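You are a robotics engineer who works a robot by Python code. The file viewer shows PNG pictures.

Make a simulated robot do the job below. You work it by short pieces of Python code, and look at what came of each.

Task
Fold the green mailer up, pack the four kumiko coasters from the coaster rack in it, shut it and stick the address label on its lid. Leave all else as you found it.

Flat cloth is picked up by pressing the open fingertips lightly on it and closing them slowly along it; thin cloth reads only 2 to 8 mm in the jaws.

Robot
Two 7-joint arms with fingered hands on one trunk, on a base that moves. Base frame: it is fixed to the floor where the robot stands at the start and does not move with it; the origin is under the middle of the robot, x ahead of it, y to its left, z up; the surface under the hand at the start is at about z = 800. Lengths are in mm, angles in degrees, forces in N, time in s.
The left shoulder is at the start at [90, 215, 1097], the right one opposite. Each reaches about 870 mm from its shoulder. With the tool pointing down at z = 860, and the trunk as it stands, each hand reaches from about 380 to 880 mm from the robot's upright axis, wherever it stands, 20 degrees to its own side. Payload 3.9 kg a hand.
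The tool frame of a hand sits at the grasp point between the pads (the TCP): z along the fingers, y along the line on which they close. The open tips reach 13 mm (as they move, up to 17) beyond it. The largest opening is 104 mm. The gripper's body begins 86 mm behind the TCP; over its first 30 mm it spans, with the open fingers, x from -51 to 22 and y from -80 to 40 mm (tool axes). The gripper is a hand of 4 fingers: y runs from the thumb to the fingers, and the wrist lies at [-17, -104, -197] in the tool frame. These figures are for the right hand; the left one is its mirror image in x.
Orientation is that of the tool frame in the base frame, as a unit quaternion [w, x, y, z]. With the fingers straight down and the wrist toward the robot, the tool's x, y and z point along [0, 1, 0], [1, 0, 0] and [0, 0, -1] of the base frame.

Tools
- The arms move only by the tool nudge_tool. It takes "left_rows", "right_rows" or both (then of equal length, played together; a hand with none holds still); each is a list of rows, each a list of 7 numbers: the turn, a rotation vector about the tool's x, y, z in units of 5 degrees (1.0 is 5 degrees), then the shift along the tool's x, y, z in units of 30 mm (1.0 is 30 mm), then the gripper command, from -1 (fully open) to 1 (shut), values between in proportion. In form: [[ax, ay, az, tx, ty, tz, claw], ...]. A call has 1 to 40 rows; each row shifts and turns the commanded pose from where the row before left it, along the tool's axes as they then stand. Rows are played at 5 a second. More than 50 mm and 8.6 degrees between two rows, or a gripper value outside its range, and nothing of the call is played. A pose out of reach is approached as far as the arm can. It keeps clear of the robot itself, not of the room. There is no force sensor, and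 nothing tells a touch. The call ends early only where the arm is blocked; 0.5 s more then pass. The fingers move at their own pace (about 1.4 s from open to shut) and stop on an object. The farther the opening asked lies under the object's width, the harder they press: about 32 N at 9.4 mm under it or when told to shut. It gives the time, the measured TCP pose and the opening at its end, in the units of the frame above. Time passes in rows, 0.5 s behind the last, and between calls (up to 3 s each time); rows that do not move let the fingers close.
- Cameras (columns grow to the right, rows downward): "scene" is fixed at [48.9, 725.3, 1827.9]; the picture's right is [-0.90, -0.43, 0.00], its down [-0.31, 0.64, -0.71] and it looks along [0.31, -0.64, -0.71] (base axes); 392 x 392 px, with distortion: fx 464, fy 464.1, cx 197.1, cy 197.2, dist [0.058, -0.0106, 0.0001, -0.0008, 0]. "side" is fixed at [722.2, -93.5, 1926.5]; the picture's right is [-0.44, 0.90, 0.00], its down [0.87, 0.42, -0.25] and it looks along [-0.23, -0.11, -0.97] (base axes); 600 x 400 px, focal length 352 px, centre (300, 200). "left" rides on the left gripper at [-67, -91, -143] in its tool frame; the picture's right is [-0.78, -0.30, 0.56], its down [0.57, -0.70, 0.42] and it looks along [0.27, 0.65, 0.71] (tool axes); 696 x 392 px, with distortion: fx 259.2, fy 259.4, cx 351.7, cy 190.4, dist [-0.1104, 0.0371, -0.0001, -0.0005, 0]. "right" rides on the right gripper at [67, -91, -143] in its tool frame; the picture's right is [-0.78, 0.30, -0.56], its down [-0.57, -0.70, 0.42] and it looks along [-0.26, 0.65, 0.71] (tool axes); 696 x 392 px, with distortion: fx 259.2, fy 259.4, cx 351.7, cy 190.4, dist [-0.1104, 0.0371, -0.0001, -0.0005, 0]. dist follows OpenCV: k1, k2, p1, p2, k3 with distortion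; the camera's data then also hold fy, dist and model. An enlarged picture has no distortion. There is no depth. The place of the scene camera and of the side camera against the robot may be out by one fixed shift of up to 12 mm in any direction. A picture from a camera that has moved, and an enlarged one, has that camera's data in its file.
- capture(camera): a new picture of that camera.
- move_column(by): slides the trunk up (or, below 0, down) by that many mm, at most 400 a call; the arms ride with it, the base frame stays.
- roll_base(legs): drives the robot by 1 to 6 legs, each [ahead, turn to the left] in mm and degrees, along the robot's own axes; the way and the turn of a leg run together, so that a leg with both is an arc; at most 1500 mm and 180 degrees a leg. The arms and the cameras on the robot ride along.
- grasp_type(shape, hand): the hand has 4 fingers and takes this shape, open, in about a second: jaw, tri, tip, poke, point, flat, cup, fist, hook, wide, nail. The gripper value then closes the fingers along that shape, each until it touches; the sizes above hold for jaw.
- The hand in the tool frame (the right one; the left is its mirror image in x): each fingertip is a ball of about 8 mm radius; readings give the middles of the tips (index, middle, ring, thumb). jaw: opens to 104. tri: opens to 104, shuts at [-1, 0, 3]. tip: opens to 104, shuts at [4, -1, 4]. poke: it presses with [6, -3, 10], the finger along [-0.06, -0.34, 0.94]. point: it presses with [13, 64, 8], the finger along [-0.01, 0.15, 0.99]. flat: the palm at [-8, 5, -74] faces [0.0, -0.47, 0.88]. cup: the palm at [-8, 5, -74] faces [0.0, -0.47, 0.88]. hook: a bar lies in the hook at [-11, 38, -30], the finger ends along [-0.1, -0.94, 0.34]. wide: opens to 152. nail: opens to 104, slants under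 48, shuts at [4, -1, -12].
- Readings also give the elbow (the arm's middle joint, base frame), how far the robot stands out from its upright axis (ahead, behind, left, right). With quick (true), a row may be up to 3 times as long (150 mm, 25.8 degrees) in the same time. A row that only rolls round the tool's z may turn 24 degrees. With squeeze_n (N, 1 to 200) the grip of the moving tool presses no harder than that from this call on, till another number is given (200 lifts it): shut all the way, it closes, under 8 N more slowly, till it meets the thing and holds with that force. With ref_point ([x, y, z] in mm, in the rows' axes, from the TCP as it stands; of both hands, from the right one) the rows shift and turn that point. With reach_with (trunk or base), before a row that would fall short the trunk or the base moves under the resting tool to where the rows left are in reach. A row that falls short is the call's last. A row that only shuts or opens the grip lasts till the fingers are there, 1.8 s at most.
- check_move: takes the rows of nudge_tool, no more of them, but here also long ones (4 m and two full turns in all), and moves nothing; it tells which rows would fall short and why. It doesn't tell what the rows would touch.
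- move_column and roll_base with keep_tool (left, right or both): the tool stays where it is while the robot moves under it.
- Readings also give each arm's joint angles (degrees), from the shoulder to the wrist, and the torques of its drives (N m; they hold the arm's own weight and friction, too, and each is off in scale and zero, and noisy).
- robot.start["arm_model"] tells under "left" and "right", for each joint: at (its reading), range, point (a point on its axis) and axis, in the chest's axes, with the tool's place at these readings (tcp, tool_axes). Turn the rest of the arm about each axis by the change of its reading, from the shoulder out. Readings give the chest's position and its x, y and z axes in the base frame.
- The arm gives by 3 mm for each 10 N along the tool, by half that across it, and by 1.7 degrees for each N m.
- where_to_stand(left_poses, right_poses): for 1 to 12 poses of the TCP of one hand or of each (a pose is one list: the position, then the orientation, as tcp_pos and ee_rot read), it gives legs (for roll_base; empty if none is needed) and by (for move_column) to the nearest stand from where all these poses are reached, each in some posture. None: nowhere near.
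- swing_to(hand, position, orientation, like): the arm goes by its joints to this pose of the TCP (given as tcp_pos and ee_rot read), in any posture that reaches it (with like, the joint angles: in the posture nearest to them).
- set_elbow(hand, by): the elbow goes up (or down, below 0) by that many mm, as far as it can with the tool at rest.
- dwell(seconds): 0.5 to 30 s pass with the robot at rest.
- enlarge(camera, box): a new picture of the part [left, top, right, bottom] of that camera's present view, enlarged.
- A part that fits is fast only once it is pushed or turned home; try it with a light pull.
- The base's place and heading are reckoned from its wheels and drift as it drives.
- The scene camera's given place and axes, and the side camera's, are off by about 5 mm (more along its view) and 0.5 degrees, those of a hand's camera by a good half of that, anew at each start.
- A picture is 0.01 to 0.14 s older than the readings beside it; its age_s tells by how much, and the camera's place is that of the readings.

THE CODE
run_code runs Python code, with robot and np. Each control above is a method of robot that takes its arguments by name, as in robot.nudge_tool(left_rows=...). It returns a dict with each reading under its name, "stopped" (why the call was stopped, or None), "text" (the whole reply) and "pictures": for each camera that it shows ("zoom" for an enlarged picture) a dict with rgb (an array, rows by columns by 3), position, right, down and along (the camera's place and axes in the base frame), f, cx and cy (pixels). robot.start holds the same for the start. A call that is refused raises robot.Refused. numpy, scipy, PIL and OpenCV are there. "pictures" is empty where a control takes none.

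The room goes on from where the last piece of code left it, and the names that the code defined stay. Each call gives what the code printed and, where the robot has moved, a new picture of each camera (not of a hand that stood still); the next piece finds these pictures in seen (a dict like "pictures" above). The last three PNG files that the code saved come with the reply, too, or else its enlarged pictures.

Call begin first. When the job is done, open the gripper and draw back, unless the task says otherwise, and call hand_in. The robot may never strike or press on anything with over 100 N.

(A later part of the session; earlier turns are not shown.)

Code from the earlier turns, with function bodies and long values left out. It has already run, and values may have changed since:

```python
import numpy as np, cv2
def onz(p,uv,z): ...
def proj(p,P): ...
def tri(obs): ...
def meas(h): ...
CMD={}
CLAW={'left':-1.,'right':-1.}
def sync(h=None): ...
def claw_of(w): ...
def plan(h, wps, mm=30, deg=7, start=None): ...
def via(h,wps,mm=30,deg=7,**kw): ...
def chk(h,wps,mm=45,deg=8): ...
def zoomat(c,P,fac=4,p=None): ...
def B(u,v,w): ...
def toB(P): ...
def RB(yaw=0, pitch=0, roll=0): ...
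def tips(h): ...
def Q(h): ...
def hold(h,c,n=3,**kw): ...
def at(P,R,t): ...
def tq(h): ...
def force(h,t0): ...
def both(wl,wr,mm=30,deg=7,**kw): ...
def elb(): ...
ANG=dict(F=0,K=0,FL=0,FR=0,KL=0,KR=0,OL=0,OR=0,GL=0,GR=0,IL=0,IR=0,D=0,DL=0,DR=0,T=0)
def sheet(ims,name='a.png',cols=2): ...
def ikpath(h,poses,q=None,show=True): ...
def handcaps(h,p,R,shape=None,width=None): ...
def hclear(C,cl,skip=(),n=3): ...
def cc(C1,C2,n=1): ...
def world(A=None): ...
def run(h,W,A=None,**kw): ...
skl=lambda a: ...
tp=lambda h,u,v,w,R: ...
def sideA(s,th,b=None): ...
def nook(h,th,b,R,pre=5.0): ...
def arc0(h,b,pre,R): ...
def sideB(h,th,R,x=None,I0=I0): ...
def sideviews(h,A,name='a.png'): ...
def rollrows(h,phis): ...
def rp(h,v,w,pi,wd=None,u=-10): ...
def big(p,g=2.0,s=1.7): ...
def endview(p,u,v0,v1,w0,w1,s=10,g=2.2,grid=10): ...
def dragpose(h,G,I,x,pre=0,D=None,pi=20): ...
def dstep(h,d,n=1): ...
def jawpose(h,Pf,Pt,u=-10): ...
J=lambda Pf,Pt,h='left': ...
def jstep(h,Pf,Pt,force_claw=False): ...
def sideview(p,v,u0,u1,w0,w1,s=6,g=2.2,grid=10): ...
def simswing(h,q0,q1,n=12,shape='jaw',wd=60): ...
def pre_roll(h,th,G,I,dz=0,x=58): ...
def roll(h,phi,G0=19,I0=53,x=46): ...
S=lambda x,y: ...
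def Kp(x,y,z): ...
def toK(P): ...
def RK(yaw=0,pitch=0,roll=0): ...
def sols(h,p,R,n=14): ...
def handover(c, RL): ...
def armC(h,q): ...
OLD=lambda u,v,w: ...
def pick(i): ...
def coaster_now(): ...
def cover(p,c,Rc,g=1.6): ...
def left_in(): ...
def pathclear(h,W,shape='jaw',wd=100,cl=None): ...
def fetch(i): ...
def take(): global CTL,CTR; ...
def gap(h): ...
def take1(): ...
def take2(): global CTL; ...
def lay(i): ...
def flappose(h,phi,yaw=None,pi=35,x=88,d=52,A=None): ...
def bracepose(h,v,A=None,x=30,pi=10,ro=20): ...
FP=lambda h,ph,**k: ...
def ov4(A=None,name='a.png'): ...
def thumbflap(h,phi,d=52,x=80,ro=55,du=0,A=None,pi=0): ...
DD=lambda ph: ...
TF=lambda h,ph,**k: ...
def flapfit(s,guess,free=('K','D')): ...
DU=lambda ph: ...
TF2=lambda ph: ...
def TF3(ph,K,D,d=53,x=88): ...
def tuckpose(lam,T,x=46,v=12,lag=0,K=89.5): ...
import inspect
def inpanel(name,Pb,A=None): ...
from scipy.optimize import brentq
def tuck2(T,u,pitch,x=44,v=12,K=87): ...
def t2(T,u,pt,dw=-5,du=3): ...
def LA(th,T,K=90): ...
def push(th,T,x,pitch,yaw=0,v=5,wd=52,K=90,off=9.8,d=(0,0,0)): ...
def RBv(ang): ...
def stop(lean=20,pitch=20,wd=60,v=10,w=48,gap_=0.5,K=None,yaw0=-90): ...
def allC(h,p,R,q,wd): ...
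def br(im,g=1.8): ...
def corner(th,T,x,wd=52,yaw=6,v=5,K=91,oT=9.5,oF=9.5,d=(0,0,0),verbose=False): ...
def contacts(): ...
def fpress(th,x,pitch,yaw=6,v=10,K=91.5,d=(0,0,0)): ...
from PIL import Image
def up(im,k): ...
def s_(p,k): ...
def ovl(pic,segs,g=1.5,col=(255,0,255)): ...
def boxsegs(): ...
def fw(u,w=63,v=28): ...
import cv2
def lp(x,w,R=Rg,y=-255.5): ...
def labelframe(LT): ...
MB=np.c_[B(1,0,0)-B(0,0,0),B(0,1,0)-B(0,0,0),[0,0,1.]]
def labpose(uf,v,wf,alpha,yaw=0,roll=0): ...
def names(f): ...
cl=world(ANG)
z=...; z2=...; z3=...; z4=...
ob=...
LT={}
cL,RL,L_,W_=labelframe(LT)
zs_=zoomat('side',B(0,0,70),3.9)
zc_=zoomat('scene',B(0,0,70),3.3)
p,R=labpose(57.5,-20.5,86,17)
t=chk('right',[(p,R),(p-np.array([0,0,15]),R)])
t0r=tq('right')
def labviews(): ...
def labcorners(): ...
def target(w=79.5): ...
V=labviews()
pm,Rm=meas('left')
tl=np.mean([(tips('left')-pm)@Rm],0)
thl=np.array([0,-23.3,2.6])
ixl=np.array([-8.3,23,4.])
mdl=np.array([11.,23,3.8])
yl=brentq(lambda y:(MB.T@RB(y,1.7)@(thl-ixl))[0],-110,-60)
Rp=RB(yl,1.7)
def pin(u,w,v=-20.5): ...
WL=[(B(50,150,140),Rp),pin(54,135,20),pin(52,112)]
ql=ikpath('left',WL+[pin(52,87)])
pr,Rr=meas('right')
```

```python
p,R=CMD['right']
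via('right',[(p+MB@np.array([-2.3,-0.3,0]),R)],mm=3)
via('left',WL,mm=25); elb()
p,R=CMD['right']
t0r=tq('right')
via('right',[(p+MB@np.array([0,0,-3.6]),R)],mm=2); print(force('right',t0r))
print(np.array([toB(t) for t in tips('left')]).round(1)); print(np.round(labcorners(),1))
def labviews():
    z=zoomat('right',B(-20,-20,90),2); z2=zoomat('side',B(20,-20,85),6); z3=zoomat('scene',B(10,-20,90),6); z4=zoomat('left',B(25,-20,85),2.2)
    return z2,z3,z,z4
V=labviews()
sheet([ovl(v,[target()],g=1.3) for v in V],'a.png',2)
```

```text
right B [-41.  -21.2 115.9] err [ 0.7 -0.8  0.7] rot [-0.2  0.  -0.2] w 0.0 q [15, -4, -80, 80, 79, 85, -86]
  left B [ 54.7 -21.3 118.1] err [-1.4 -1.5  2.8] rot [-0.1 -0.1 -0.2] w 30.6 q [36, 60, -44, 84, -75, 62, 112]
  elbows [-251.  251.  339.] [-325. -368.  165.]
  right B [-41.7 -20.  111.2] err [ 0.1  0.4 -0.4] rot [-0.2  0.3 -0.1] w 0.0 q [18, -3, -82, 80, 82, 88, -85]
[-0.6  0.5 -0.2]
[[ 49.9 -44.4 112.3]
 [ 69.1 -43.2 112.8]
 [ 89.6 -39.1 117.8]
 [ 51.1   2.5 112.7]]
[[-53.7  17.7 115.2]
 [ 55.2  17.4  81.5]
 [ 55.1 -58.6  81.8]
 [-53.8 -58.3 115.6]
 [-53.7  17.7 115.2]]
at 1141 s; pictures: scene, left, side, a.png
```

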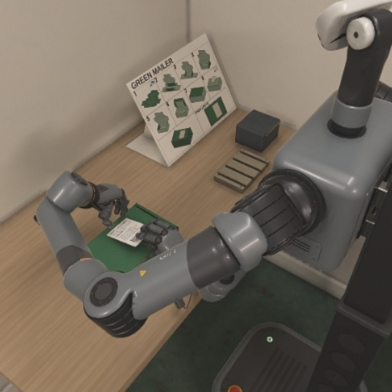

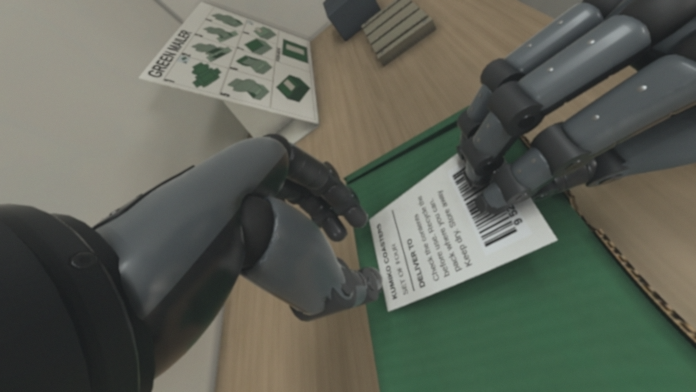

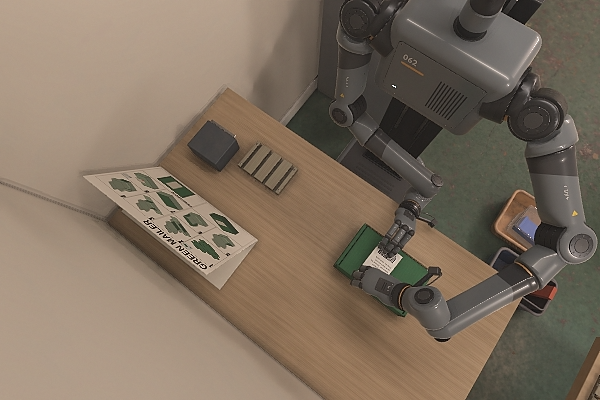

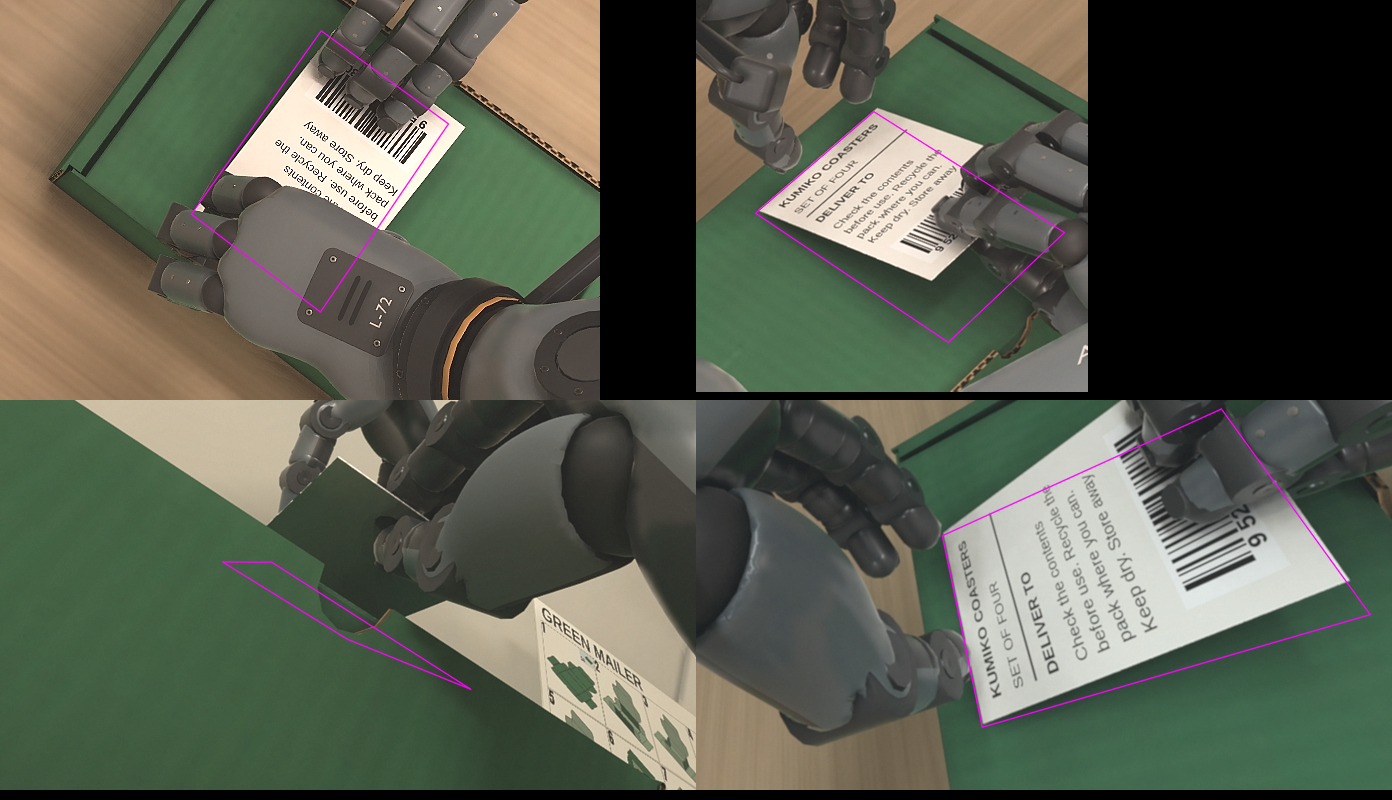

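```python
via('left',[pin(53,96)],mm=6)
t0l=tq('left'); print(np.array([toB(t) for t in tips('left')]).round(1))
via('left',[pin(53,90.5)],mm=2)
print(np.array([toB(t) for t in tips('left')]).round(1),force('left',t0l))
V=labviews()
sheet([ovl(V[1],[target()],g=1.3),br(V[3]['rgb'],1.4)],'a.png',2)
```

```text
left B [ 55.9 -21.2 100.4] err [-1.2 -1.4  1.1] rot [-0.4 -0.1 -0.3] w 30.6 q [35, 58, -45, 83, -75, 61, 110]
[[ 50.8 -43.8  96.1]
 [ 70.  -42.6  96.6]
 [ 90.5 -38.5 101.6]
 [ 52.    3.1  96.5]]
  left B [ 56.  -20.6  96.6] err [-1.1 -0.8  2.8] rot [-0.4 -0.1 -0.3] w 30.7 q [35, 58, -45, 82, -76, 61, 110]
[[ 50.9 -43.2  92.3]
 [ 70.2 -41.9  92.8]
 [ 90.7 -37.9  97.8]
 [ 52.1   3.8  92.7]] [0.5 0.3 1.9]
at 1143 s; pictures: scene, left, side, a.png
```

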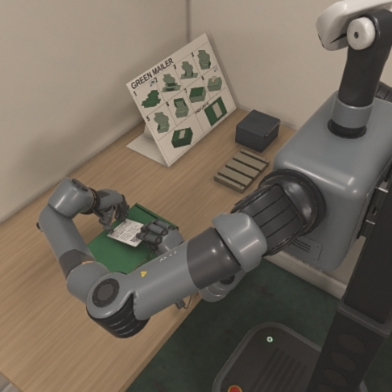

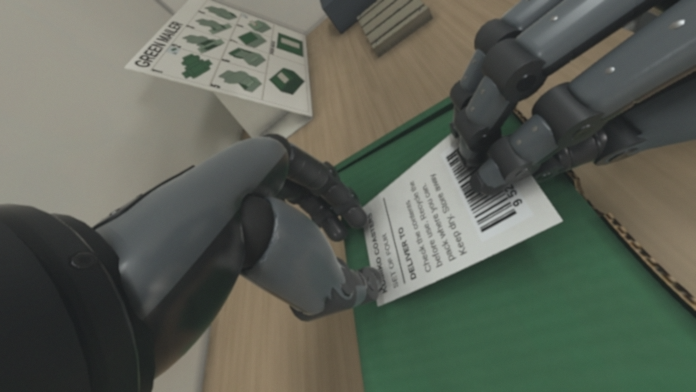

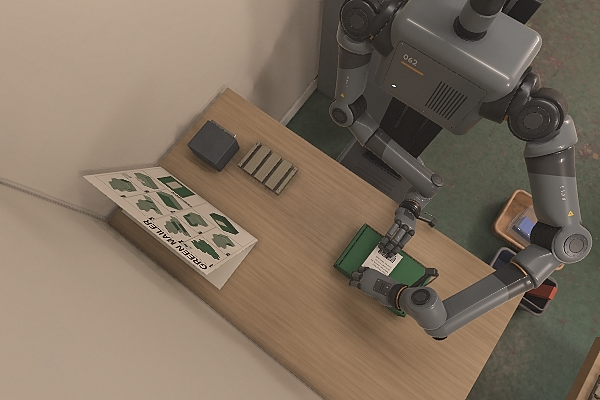

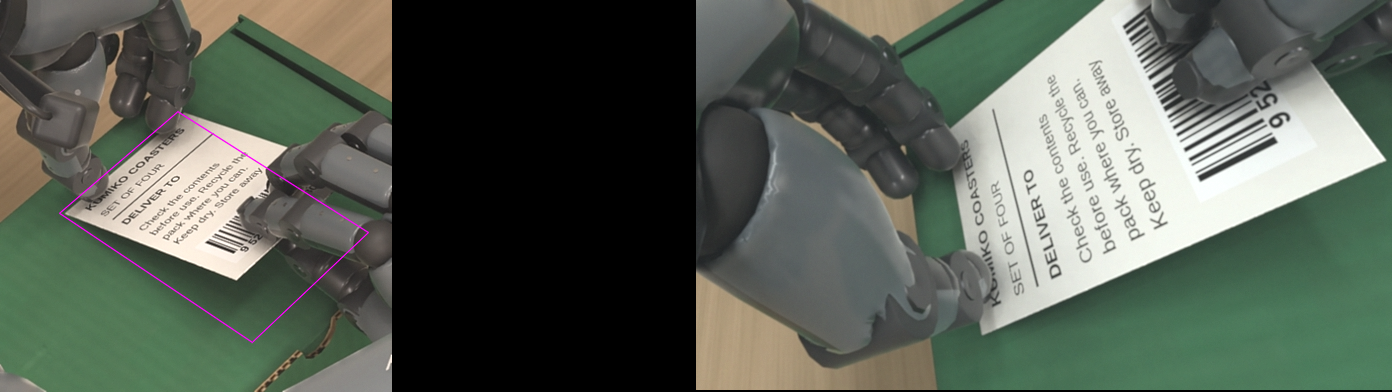

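```python
p,R=CMD['right']
via('right',[(p+MB@np.array([0,0,2.]),R,claw_of(7))],mm=3)
hold('right',claw_of(7),1)
print(force('right',t0r),force('left',t0l),gap('right'))
V=labviews()
sheet([ovl(v,[target()],g=1.3) for v in V],'a.png',2)
```

```text
right B [-42.  -20.  113.3] err [-0.2  0.5 -0.3] rot [-0.2  0.2  0. ] w 0.0 q [19, -3, -82, 80, 84, 88, -86]
  right B [-42.  -20.2 113.2] err [-0.2  0.3 -0.4] rot [-0.2  0.  -0.2] w 3.6 q [19, -3, -82, 80, 84, 88, -86]
[-2.4  0.  -0. ] [0.8 0.1 2.4] 6.149999999999999
at 1144 s; pictures: scene, right, side, a.png
```

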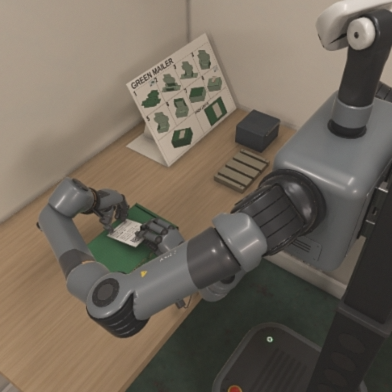

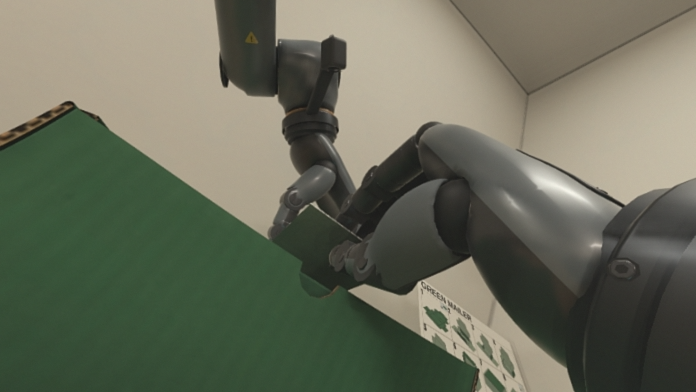

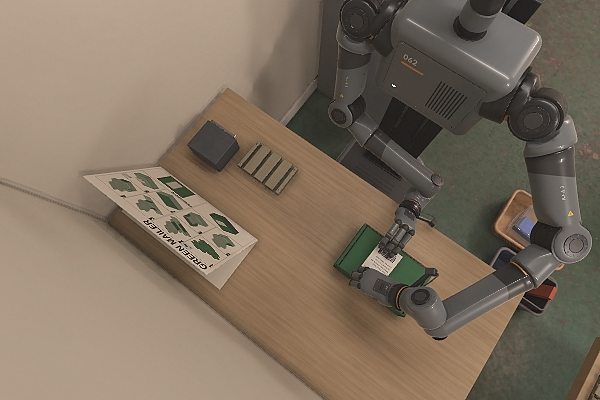

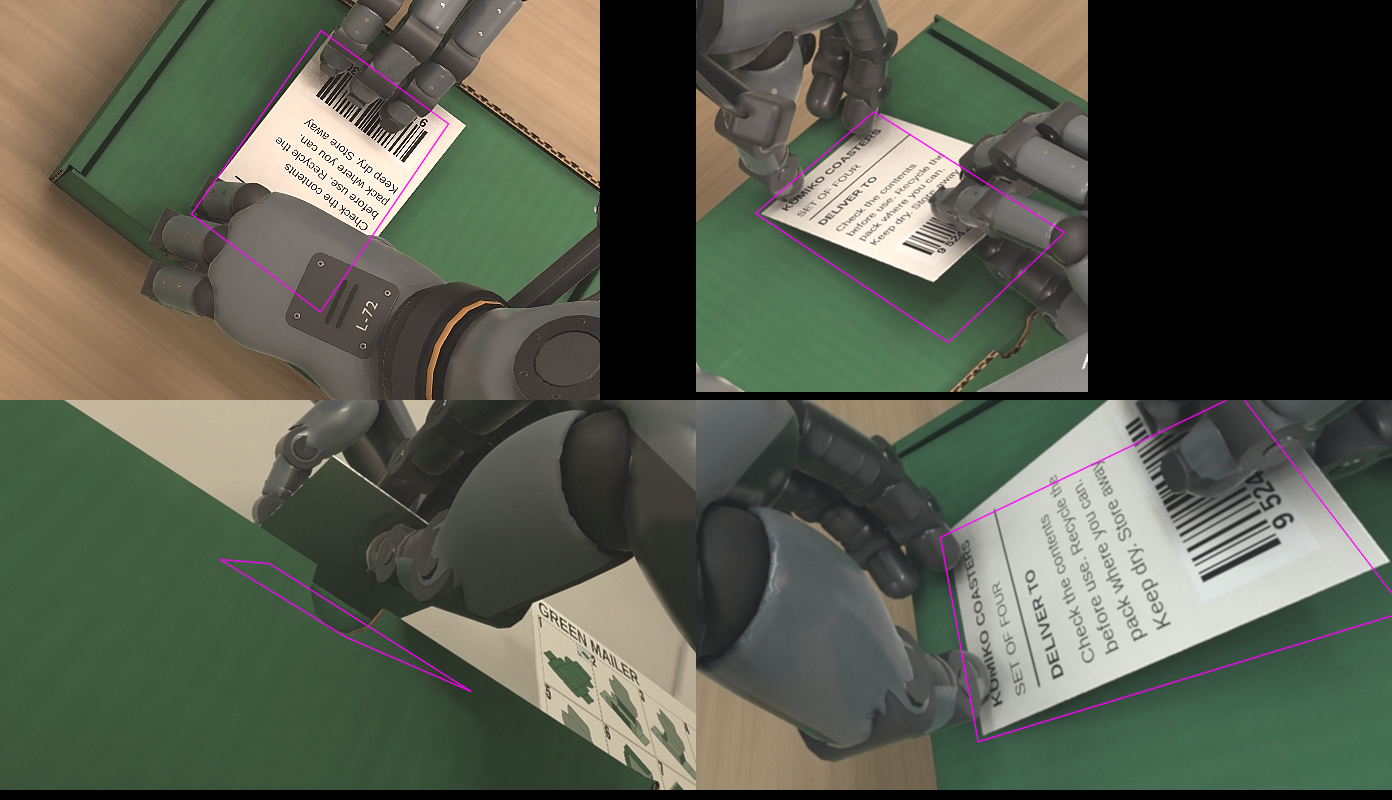

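```python
p,R=CMD['right']
Wr=[(p+MB@np.array([-16,0,-1.]),R),(p+MB@np.array([-34,0,-1.]),R)]
print(chk('right',Wr))
WR=plan('right',Wr,4,3); n=len(WR)
pl=CMD['left'][0]
WL=[(pl-np.array([0,0,2.5*max(0,(i-3))/(n-4)]),Rp,CLAW['left']) for i in range(n)]
both(WL,WR)
print(force('left',t0l),np.array([toB(t) for t in tips('left')]).round(1))
V=labviews()
sheet([ovl(v,[target()],g=1.3) for v in V],'a.png',2)
```

```text
every row is in reach
right fingertips at the last pose, as now bent (base frame): [[487.0, 101.0, 920.0], [482.0, 82.0, 921.0], [474.0, 64.0, 922.0], [478.0, 93.0, 899.0]]
  left B [ 55.3 -19.4  94.1] err [-1.8  0.4  2.8] rot [-0.2 -0.1 -0.1] w 29.7 q [35, 58, -45, 82, -76, 61, 110]
  right B [-76.7 -21.7 112.4] err [-0.9 -1.3 -0.2] rot [-0.3  0.1 -0.1] w 6.6 q [20, -2, -88, 83, 85, 94, -88]
[0.4 0.1 2. ] [[ 50.3 -42.   89.8]
 [ 69.5 -40.7  90.2]
 [ 90.  -36.6  95.3]
 [ 50.8   4.2  90.6]]
at 1146 s; pictures: scene, right, side, a.png
```

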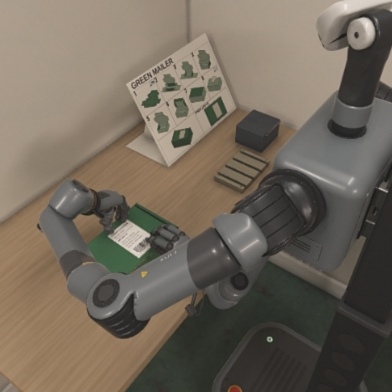

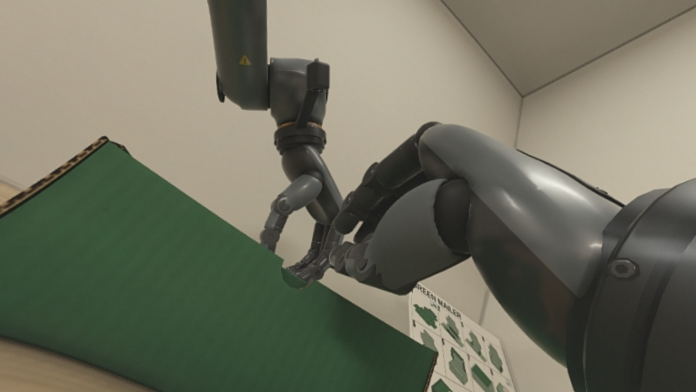

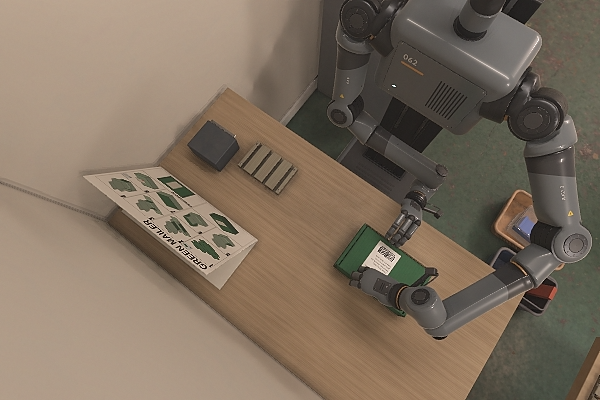

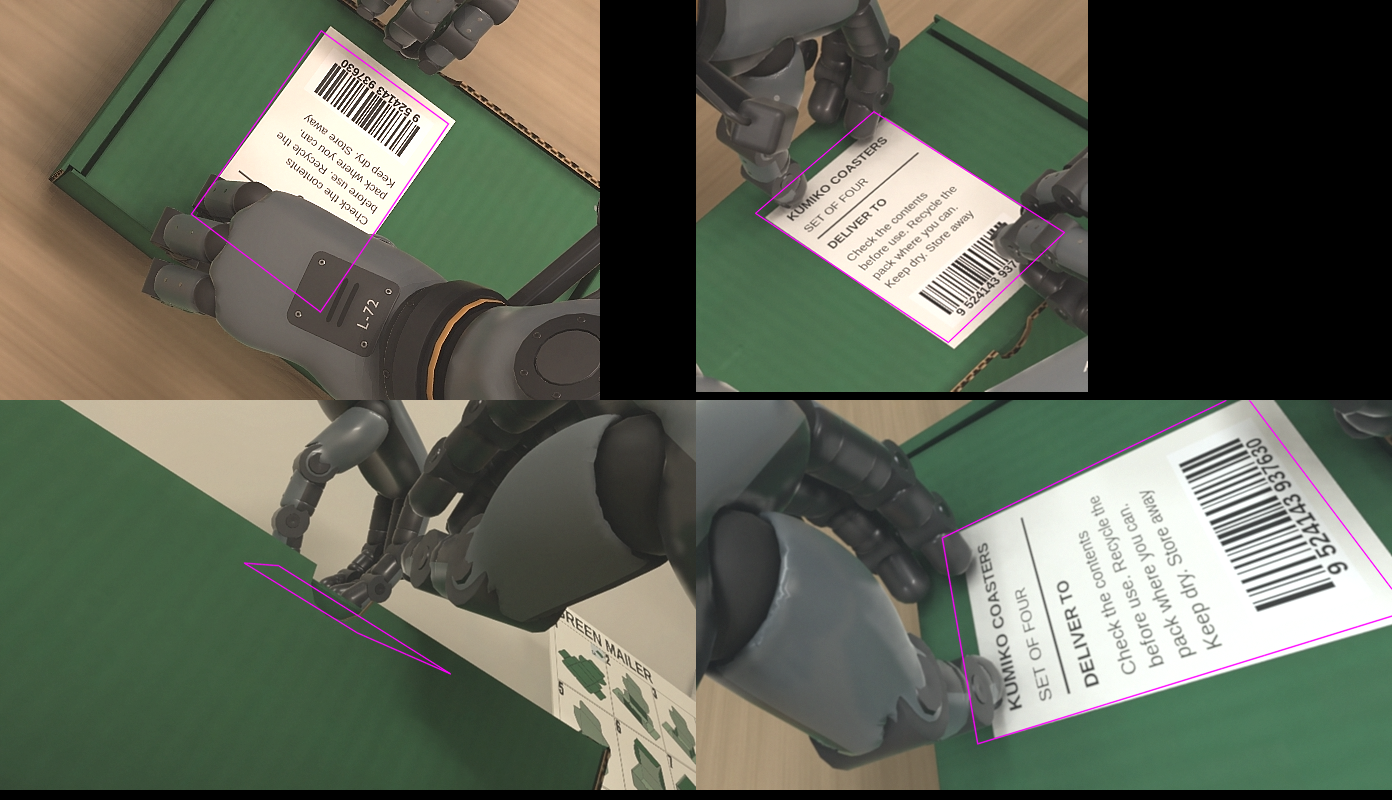

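```python
via('left',[pin(53,100)],mm=4)
p,R=CMD['right']
Wr=[(p+MB@np.array([-5,-20,45.]),R),(B(-60,-190,200),RB(10,62)),(B(-30,-330,220),RB(5,58))]
print(chk('right',Wr),pathclear('right',Wr,'jaw',8,world(ANG)))
via('right',Wr,mm=25,squeeze_n=200)
via('left',[pin(50,150,60),(B(45,190,150),Rp)],mm=25)
def findlabel(pic,w0=79.5,slope=np.tan(np.radians(1.5))):
    g=pic['rgb'].astype(float).min(2)
    c=np.round(proj(pic,B(0,-20,79))[0]).astype(int)
    m=(g>0.55*np.percentile(g[c[1]-25:c[1]+25,c[0]-25:c[0]+25],90)+0.45*60).astype(np.uint8)
    m=cv2.morphologyEx(m,cv2.MORPH_CLOSE,np.ones((9,9),np.uint8))
    n_,lab=cv2.connectedComponents(m); m=(lab==lab[c[1],c[0]]).astype(np.uint8)
    ct=max(cv2.findContours(m,cv2.RETR_EXTERNAL,cv2.CHAIN_APPROX_NONE)[0],key=len)[:,0]
    Pb=np.array([toB(onz(pic,tuple(q),800+78.3)) for q in ct.astype(float)])[:,:2]
    (cx,cy),(a_,b_),an=cv2.minAreaRect(Pb.astype(np.float32))
    return np.round([cx,cy,a_,b_,(an+45)%90-45],1)
zs_=zoomat('side',B(0,0,70),3.9); zc_=zoomat('scene',B(0,0,70),3.3)
print(findlabel(zs_),findlabel(zc_))
sheet([ovl(zs_,boxsegs()[:1]+[target()],1.3),ovl(zc_,boxsegs()[:1]+[target()],1.3),br(zoomat('left',B(0,0,80),2)['rgb'],1.4)],'a.png',2)
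```

```text
left B [ 55.  -20.4 105.2] err [-2.1 -0.6  1.9] rot [-0.2 -0.1 -0.3] w 29.3 q [35, 59, -45, 83, -75, 62, 111]
right hand would fall short: row 8, 9, 10 (row 8: joint 4, 6 at its end (1 is at the shoulder); short by 13.0 mm and 1.0 degrees; another posture of the arm reaches the last pose; with reach_with the robot looks for a place from which the rows are in reach)
right fingertips at the last pose, as now bent (base frame): [[470.0, -212.0, 1027.0], [468.0, -230.0, 1027.0], [463.0, -249.0, 1030.0], [456.0, -218.0, 1008.0]] [(35, 'T2', 'F'), (58, 'T2', 'F')]
BAD None ['right hand out of reach, approached as far as the arm can: row 12 (row 12: joint 4, 6 at its end (1 is at the shoulder); short by 13.0 mm and 1.0 degrees)']
  right B [ -45.4 -247.8  208.7] err [-15.4  82.2 -11.3] rot [-0.  -2.5  3.1] w 6.6 q [75, 47, -114, 144, 140, 115, -70]
Traceback (most recent call last):
  File "code250", line 6, in <module>
    via('right',Wr,mm=25,squeeze_n=200)
    ~~~^^^^^^^^^^^^^^^^^^^^^^^^^^^^^^^^
RuntimeError: move incomplete
at 1151 s; pictures: scene, right, left, side
```

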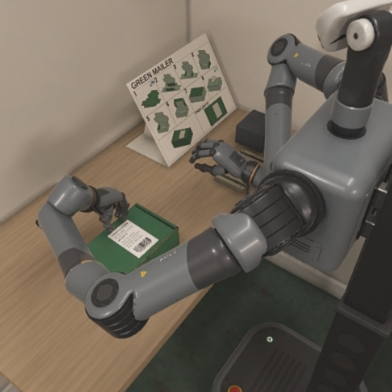

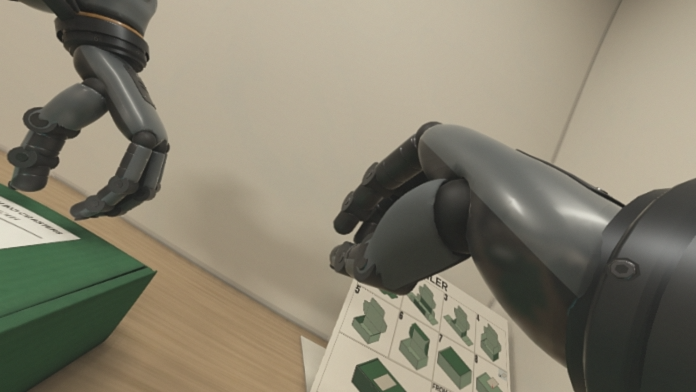

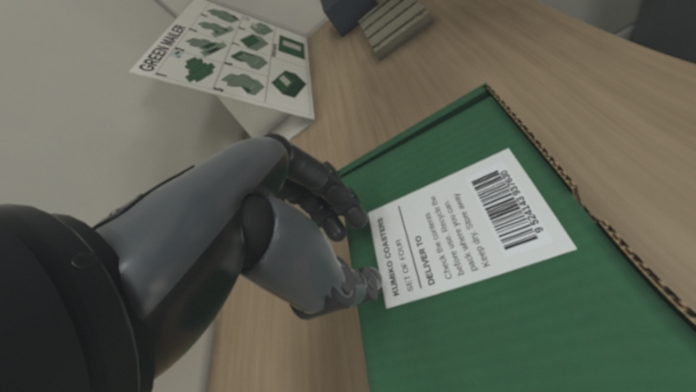

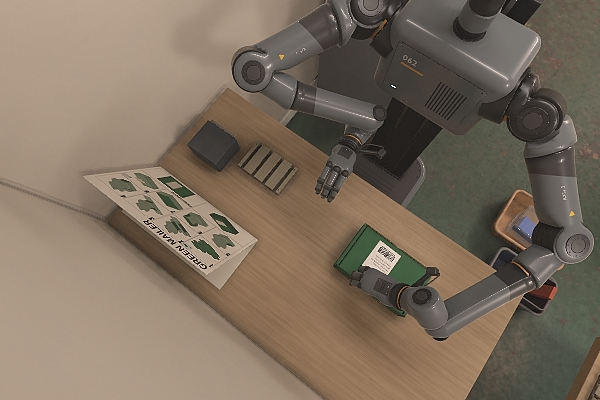

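```python
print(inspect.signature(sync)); sync('right'); print(toB(CMD['right'][0]),CLAW)
run('left',[pin(50,150,60),(B(45,190,150),Rp)],mm=25)
def findlabel(pic):
    g=pic['rgb'].astype(float).min(2)
    c=np.round(proj(pic,B(0,-20,79))[0]).astype(int)
    m=(g>0.55*np.percentile(g[c[1]-25:c[1]+25,c[0]-25:c[0]+25],90)+0.45*60).astype(np.uint8)
    m=cv2.morphologyEx(m,cv2.MORPH_CLOSE,np.ones((9,9),np.uint8))
    n_,lab=cv2.connectedComponents(m); m=(lab==lab[c[1],c[0]]).astype(np.uint8)
    ct=max(cv2.findContours(m,cv2.RETR_EXTERNAL,cv2.CHAIN_APPROX_NONE)[0],key=len)[:,0]
    Pb=np.array([toB(onz(pic,tuple(q),800+78.3)) for q in ct.astype(float)])[:,:2]
    (cx,cy),(a_,b_),an=cv2.minAreaRect(Pb.astype(np.float32))
    return np.round([cx,cy,a_,b_,(an+45)%90-45],1)
zs_=zoomat('side',B(0,0,70),3.9); zc_=zoomat('scene',B(0,0,70),3.3)
print(findlabel(zs_),findlabel(zc_))
sheet([ovl(zs_,boxsegs()[:1]+[target()],1.3),ovl(zc_,boxsegs()[:1]+[target()],1.3),br(zoomat('left',B(0,0,80),2)['rgb'],1.4),br(zoomat('right',B(0,-20,80),3)['rgb'],1.4)],'a.png',2)
```

```text
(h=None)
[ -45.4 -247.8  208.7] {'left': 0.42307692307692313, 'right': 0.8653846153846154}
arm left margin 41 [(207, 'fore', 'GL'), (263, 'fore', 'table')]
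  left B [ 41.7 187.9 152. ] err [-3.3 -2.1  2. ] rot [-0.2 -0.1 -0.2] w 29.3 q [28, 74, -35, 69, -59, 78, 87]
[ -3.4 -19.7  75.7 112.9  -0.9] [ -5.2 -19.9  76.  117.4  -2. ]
at 1153 s; pictures: scene, left, side, a.png
```

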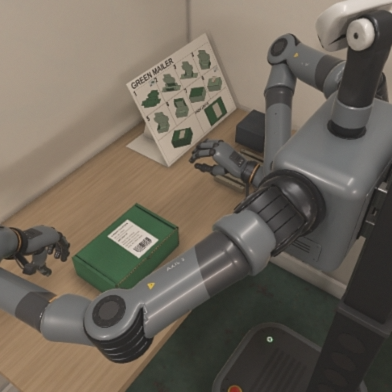

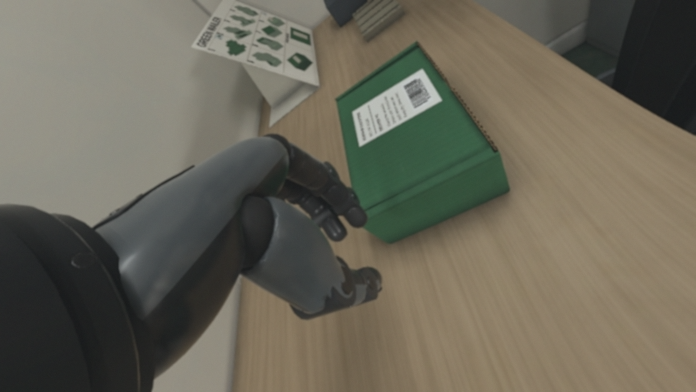

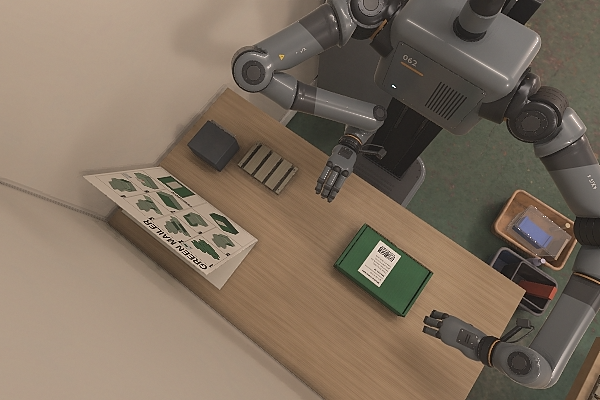

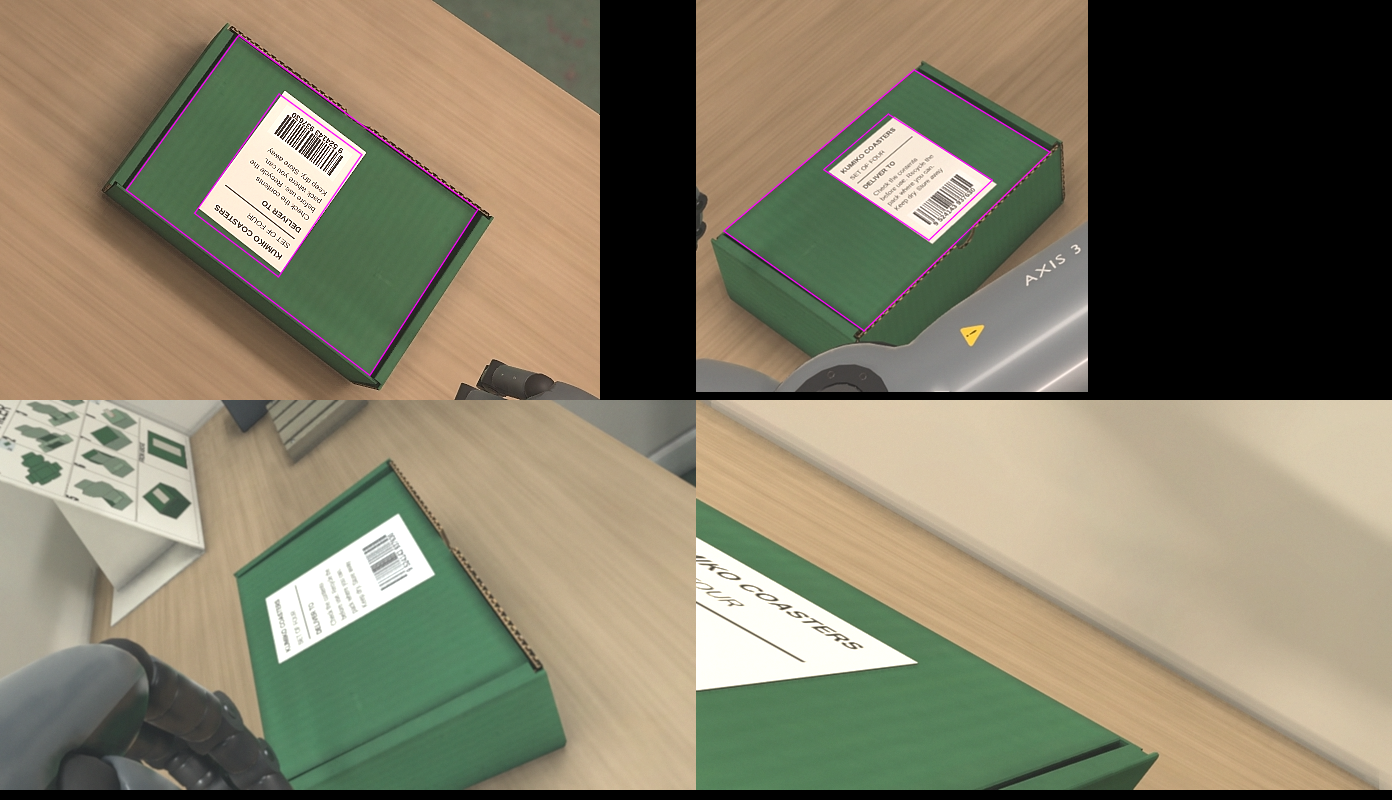

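```python
run('left',[pin(0,135,40),pin(-10,105,-19.5),pin(-10,93,-19.5)],mm=20)
t0l=tq('left')
for w in (91,89,87.5,86,84.5):
    via('left',[pin(-10,w,-19.5)],mm=3)
    f=force('left',t0l); print(w,f,np.array([toB(t)[2] for t in tips('left')]).round(1))
    if f[2]>3.5: break
zs_=zoomat('side',B(0,0,70),3.9); zc_=zoomat('scene',B(0,0,70),3.3)
sheet([ovl(zs_,boxsegs()[:1]+[target()],1.3),ovl(zc_,boxsegs()[:1]+[target()],1.3),br(zoomat('left',B(-10,-20,80),1.6)['rgb'],1.4)],'a.png',2)
```

```text
arm left margin 45 [(132, 'fore', 'GL'), (144, 'fore', 'OL')]
  left B [ -7.3 -19.7  98.4] err [-1.4 -0.9  2.1] rot [-0.2 -0.1 -0.2] w 29.3 q [26, 67, -43, 97, -76, 56, 114]
  left B [ -8.5 -20.2  94.9] err [-2.6 -1.4  0.6] rot [-0.2 -0.1 -0.2] w 29.3 q [26, 67, -43, 97, -76, 56, 114]
91 [ 0.3 -0.7 -0.4] [90.6 91.  96.1 91.4]
  left B [ -7.3 -19.7  93.3] err [-1.4 -0.9  1. ] rot [-0.2 -0.1 -0.2] w 29.3 q [26, 67, -43, 97, -76, 56, 114]
89 [ 0.3 -0.2 -0. ] [89.  89.4 94.5 89.8]
  left B [ -6.5 -19.6  92.8] err [-0.6 -0.8  2. ] rot [-0.2 -0.1 -0.2] w 29.3 q [26, 67, -43, 97, -76, 56, 114]
87.5 [ 0.2 -0.1 -0.2] [88.5 88.9 94.  89.3]
  left B [ -7.5 -21.1  90.7] err [-1.6 -2.3  1.4] rot [-0.2 -0.1 -0.2] w 29.2 q [26, 67, -43, 96, -76, 56, 113]
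86 [ 0.6 -0.3  2.5] [86.4 86.8 91.9 86.3]
  left B [ -7.4 -21.2  90.3] err [-1.5 -2.4  2.5] rot [-0.1 -0.1 -0.2] w 30.6 q [26, 66, -43, 96, -76, 56, 114]
84.5 [ 0.7 -0.   3.8] [86.  86.4 91.4 86. ]
at 1159 s; pictures: scene, left, side, a.png
```

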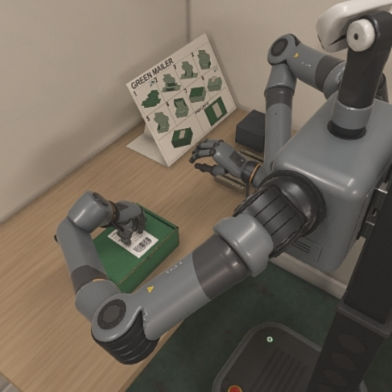

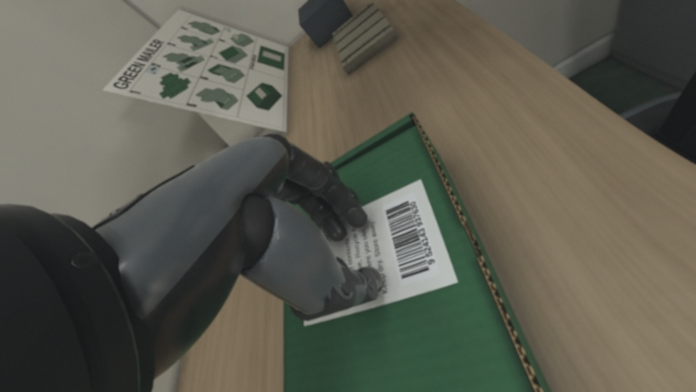

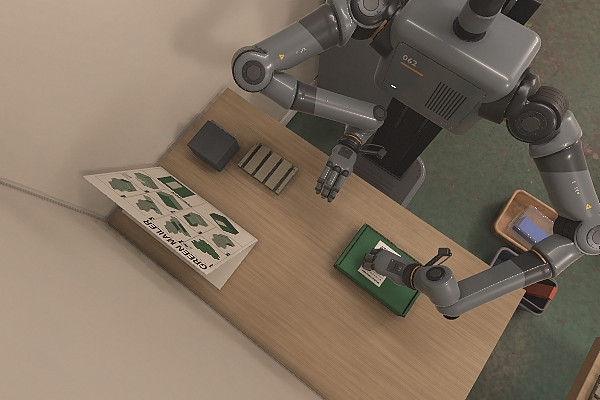

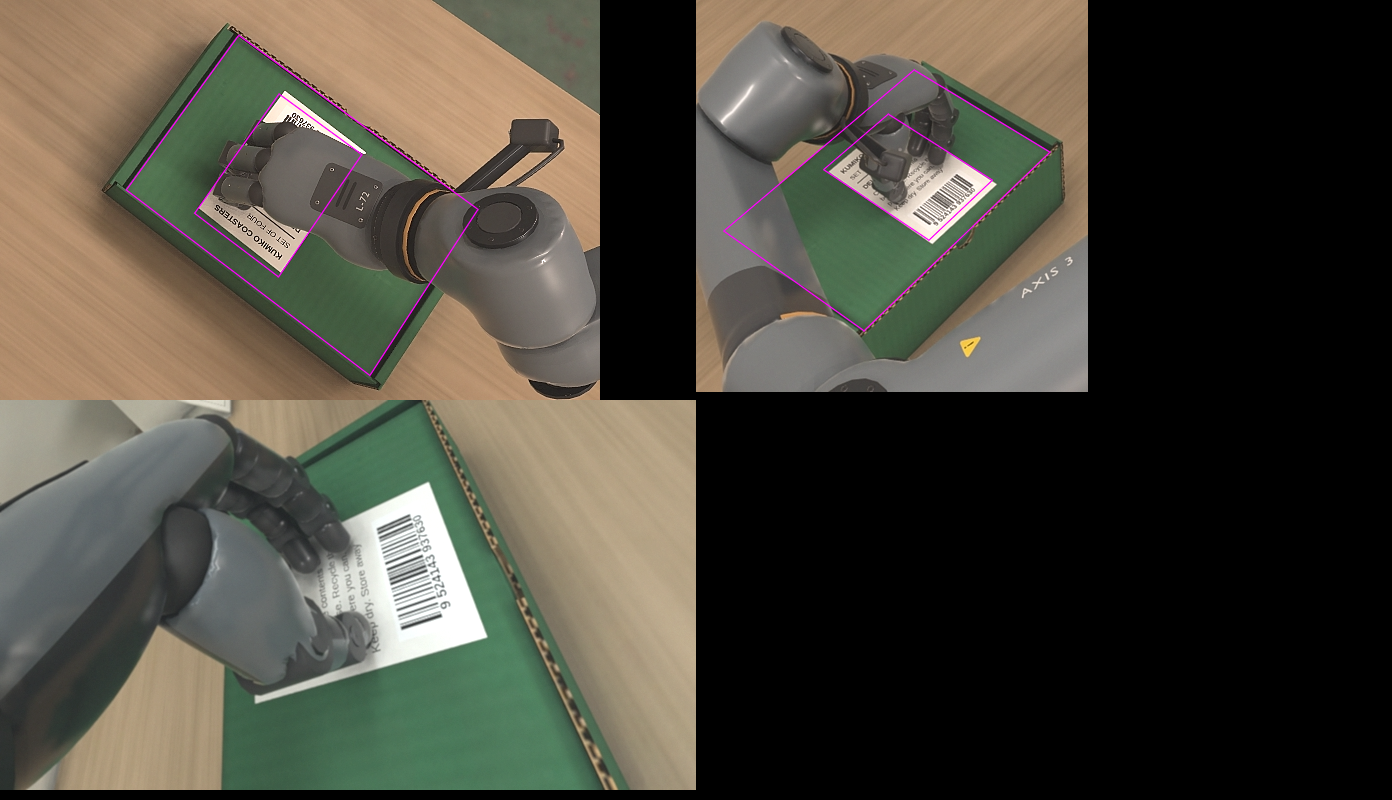

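```python
via('left',[pin(-5.5,85,-19.5)],mm=1.5)
print(force('left',t0l))
via('left',[pin(-5.5,100,-19.5)],mm=5)
zs_=zoomat('side',B(0,0,70),3.9); zc_=zoomat('scene',B(0,0,70),3.3)
sheet([ovl(zs_,boxsegs()[:1]+[target()],1.3),ovl(zc_,boxsegs()[:1]+[target()],1.3),ovl(zoomat('left',B(-10,-20,80),1.6),boxsegs()[:1]+[target()],1.3)],'a.png',2)
```

```text
left B [ -4.8 -20.   91.7] err [-3.4 -1.2  3.4] rot [-0.1 -0.  -0.1] w 29.3 q [27, 66, -43, 96, -76, 56, 114]
[-2.3  0.1  5.5]
  left B [ -3.5 -19.3 103. ] err [-2.1 -0.5 -0.3] rot [-0.4 -0.1 -0.2] w 29.1 q [27, 67, -42, 97, -75, 57, 114]
at 1162 s; pictures: scene, left, side, a.png
```

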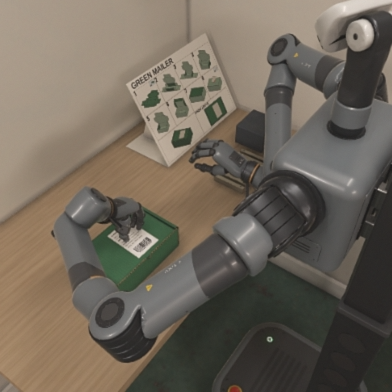

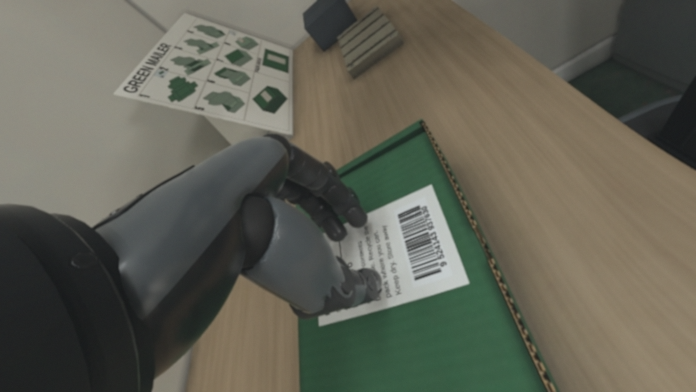

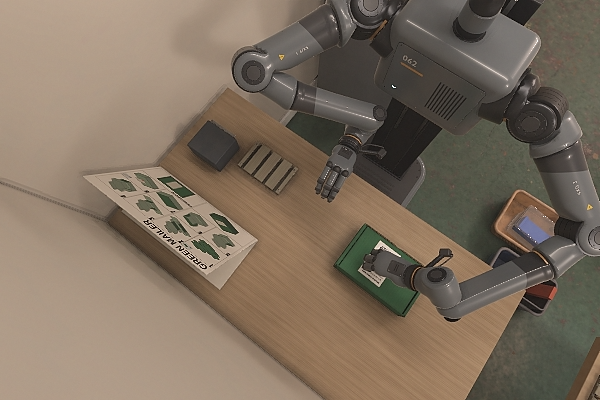

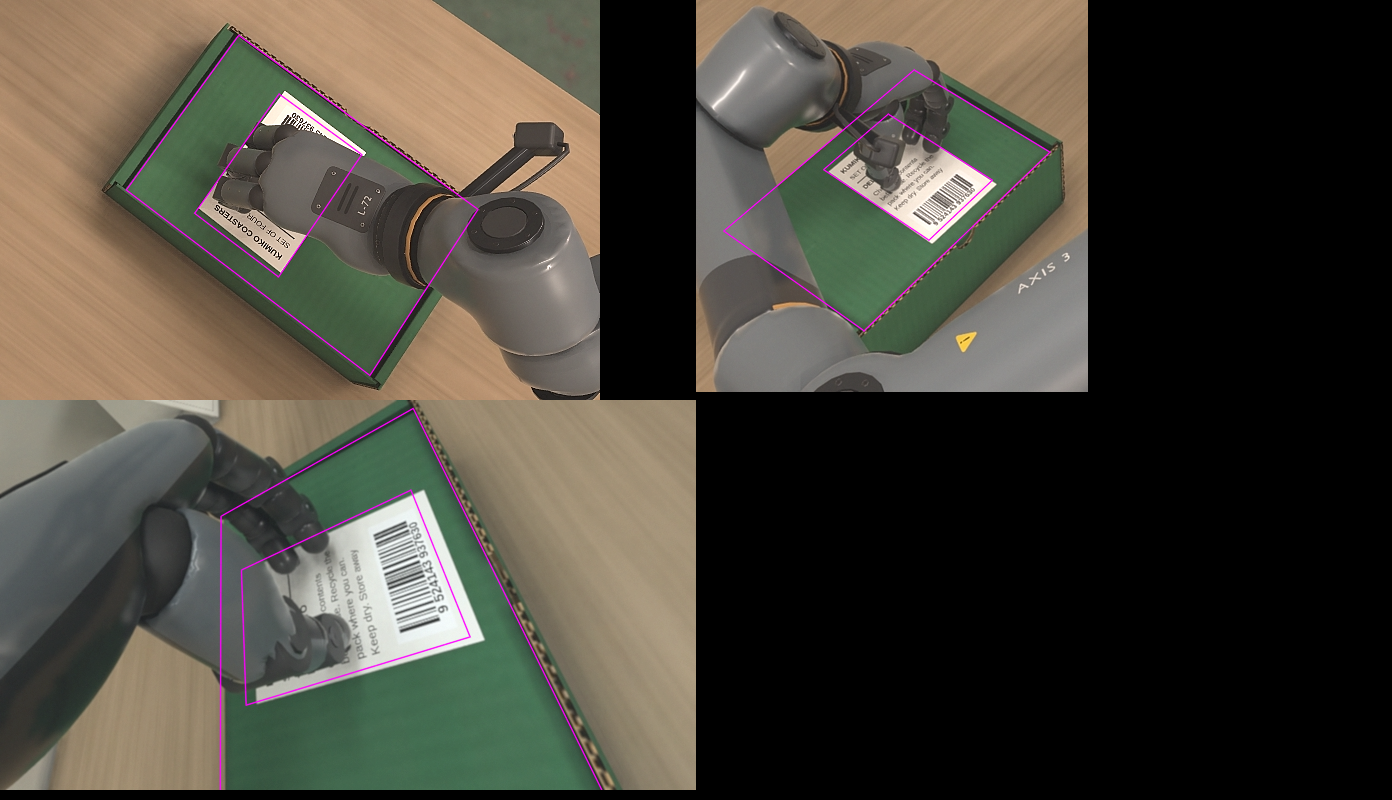

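```python
def presspass(us,depth=7,v=-19.5):
    for u in us:
        wc=86.3+(u+10)*0.026
        via('left',[pin(u,wc+9,v),pin(u,wc+3,v)],mm=15)
        t0=tq('left')
        via('left',[pin(u,wc-depth,v)],mm=3.5); hold('left',CLAW['left'],3)
        f=force('left',t0); print('u',u,'force',f,'tips',np.array([toB(t) for t in tips('left')])[[0,1,3]].round().tolist())
        via('left',[pin(u,wc+9,v)],mm=8)
        if f[2]>35: break
presspass([-10,14,30,-32,-52])
zs_=zoomat('side',B(0,0,70),3.9); zc_=zoomat('scene',B(0,0,70),3.3)
sheet([ovl(zs_,boxsegs()[:1]+[target()],1.3),ovl(zc_,boxsegs()[:1]+[target()],1.3),ovl(zoomat('left',B(-10,-20,80),1.2),boxsegs()[:1]+[target()],1.3)],'a.png',2)
```

```text
left B [ -6.4 -19.3  92.5] err [-0.5 -0.5 -0.1] rot [-0.4 -0.1 -0.1] w 28.8 q [26, 67, -43, 97, -76, 56, 114]
  left B [ -6.9 -19.6  92.5] err [-1.  -0.8  9.9] rot [ 0.1 -0.3 -0.1] w 29.9 q [26, 66, -43, 96, -76, 56, 114]
  left B [ -6.9 -19.2  92.3] err [-1.  -0.4  9.7] rot [ 0.2 -0.3 -0.1] w 30.4 q [27, 66, -43, 96, -76, 56, 114]
u -10 force [-1.   2.9 13.9] tips [[-12.0, -42.0, 88.0], [7.0, -40.0, 88.0], [-11.0, 5.0, 89.0]]
  left B [ -7.7 -17.5  98.3] err [-1.8  1.3 -0.3] rot [-0.2 -0.1  0.1] w 30.1 q [26, 68, -43, 98, -75, 56, 114]
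  left B [ 15.7 -17.8  93.8] err [-2.4  1.   0.6] rot [-0.2 -0.   0.1] w 30.1 q [29, 64, -44, 92, -75, 58, 113]
  left B [ 15.3 -20.3  92.1] err [-2.7 -1.5  8.9] rot [ 0.1 -0.1  0.2] w 30.9 q [30, 64, -44, 92, -76, 57, 113]
  left B [ 15.2 -19.8  92.4] err [-2.8 -1.   9.2] rot [ 0.3 -0.3  0.2] w 29.3 q [30, 64, -44, 92, -76, 57, 113]
u 14 force [-0.9  2.9 14.2] tips [[10.0, -42.0, 88.0], [30.0, -41.0, 88.0], [11.0, 4.0, 89.0]]
  left B [ 14.2 -19.9  98.9] err [-3.8 -1.1 -0.3] rot [-0.2 -0.1  0.2] w 29.3 q [30, 65, -44, 93, -75, 58, 114]
  left B [ 31.7 -19.2  94.2] err [-2.4 -0.4  0.6] rot [-0.2 -0.   0.4] w 29.6 q [32, 62, -45, 88, -75, 59, 112]
  left B [ 32.2 -18.6  92.7] err [-1.9  0.3  9.1] rot [-0.  -0.1  0.4] w 30.2 q [32, 62, -45, 88, -76, 59, 112]
  left B [ 32.1 -18.5  92.6] err [-2.   0.3  9. ] rot [ 0.3 -0.1  0.4] w 30.6 q [32, 62, -45, 88, -76, 59, 112]
u 30 force [-2.8  2.1 13.6] tips [[27.0, -41.0, 88.0], [47.0, -40.0, 88.0], [26.0, 5.0, 89.0]]
  left B [ 32.7 -19.8 100.8] err [-1.4 -1.   1.2] rot [-0.1 -0.1  0.4] w 29.8 q [32, 62, -44, 88, -75, 59, 112]
  left B [-29.3 -18.1  91.6] err [-1.4  0.7 -0.4] rot [-0.1 -0.1  0.4] w 30.1 q [22, 69, -41, 101, -77, 54, 115]
  left B [-28.7 -19.5  90.6] err [-0.8 -0.7  8.6] rot [ 0.2 -0.4  0.4] w 31.5 q [22, 68, -41, 101, -77, 54, 115]
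  left B [-28.2 -19.3  90.7] err [-0.3 -0.5  8.7] rot [ 0.3 -0.3  0.4] w 28.7 q [22, 68, -41, 101, -78, 54, 115]
u -32 force [-0.7  3.5 14. ] tips [[-33.0, -42.0, 86.0], [-14.0, -40.0, 87.0], [-33.0, 4.0, 87.0]]
  left B [-28.9 -19.6 100. ] err [-1.  -0.8  2. ] rot [-0.2 -0.1  0.2] w 30.9 q [22, 70, -41, 102, -76, 54, 116]
  left B [-49.2 -19.7  92.4] err [-1.3 -0.9  0.9] rot [-0.2 -0.   0.2] w 30.9 q [19, 72, -40, 105, -77, 52, 116]
  left B [-49.8 -18.7  90.1] err [-1.9  0.1  8.6] rot [ 0.1 -0.2  0.4] w 29.8 q [19, 71, -41, 105, -77, 52, 116]
  left B [-49.9 -19.1  90.3] err [-1.9 -0.2  8.8] rot [ 0.3 -0.1  0.4] w 28.7 q [19, 71, -41, 105, -77, 52, 116]
u -52 force [-1.2  1.5 15.2] tips [[-55.0, -42.0, 86.0], [-35.0, -40.0, 86.0], [-54.0, 3.0, 87.0]]
  left B [-49.4 -17.5  97.8] err [-1.5  1.3  0.3] rot [-0.1 -0.1  0.4] w 30.2 q [19, 72, -40, 106, -76, 52, 116]
at 1181 s; pictures: scene, left, side, a.png
```

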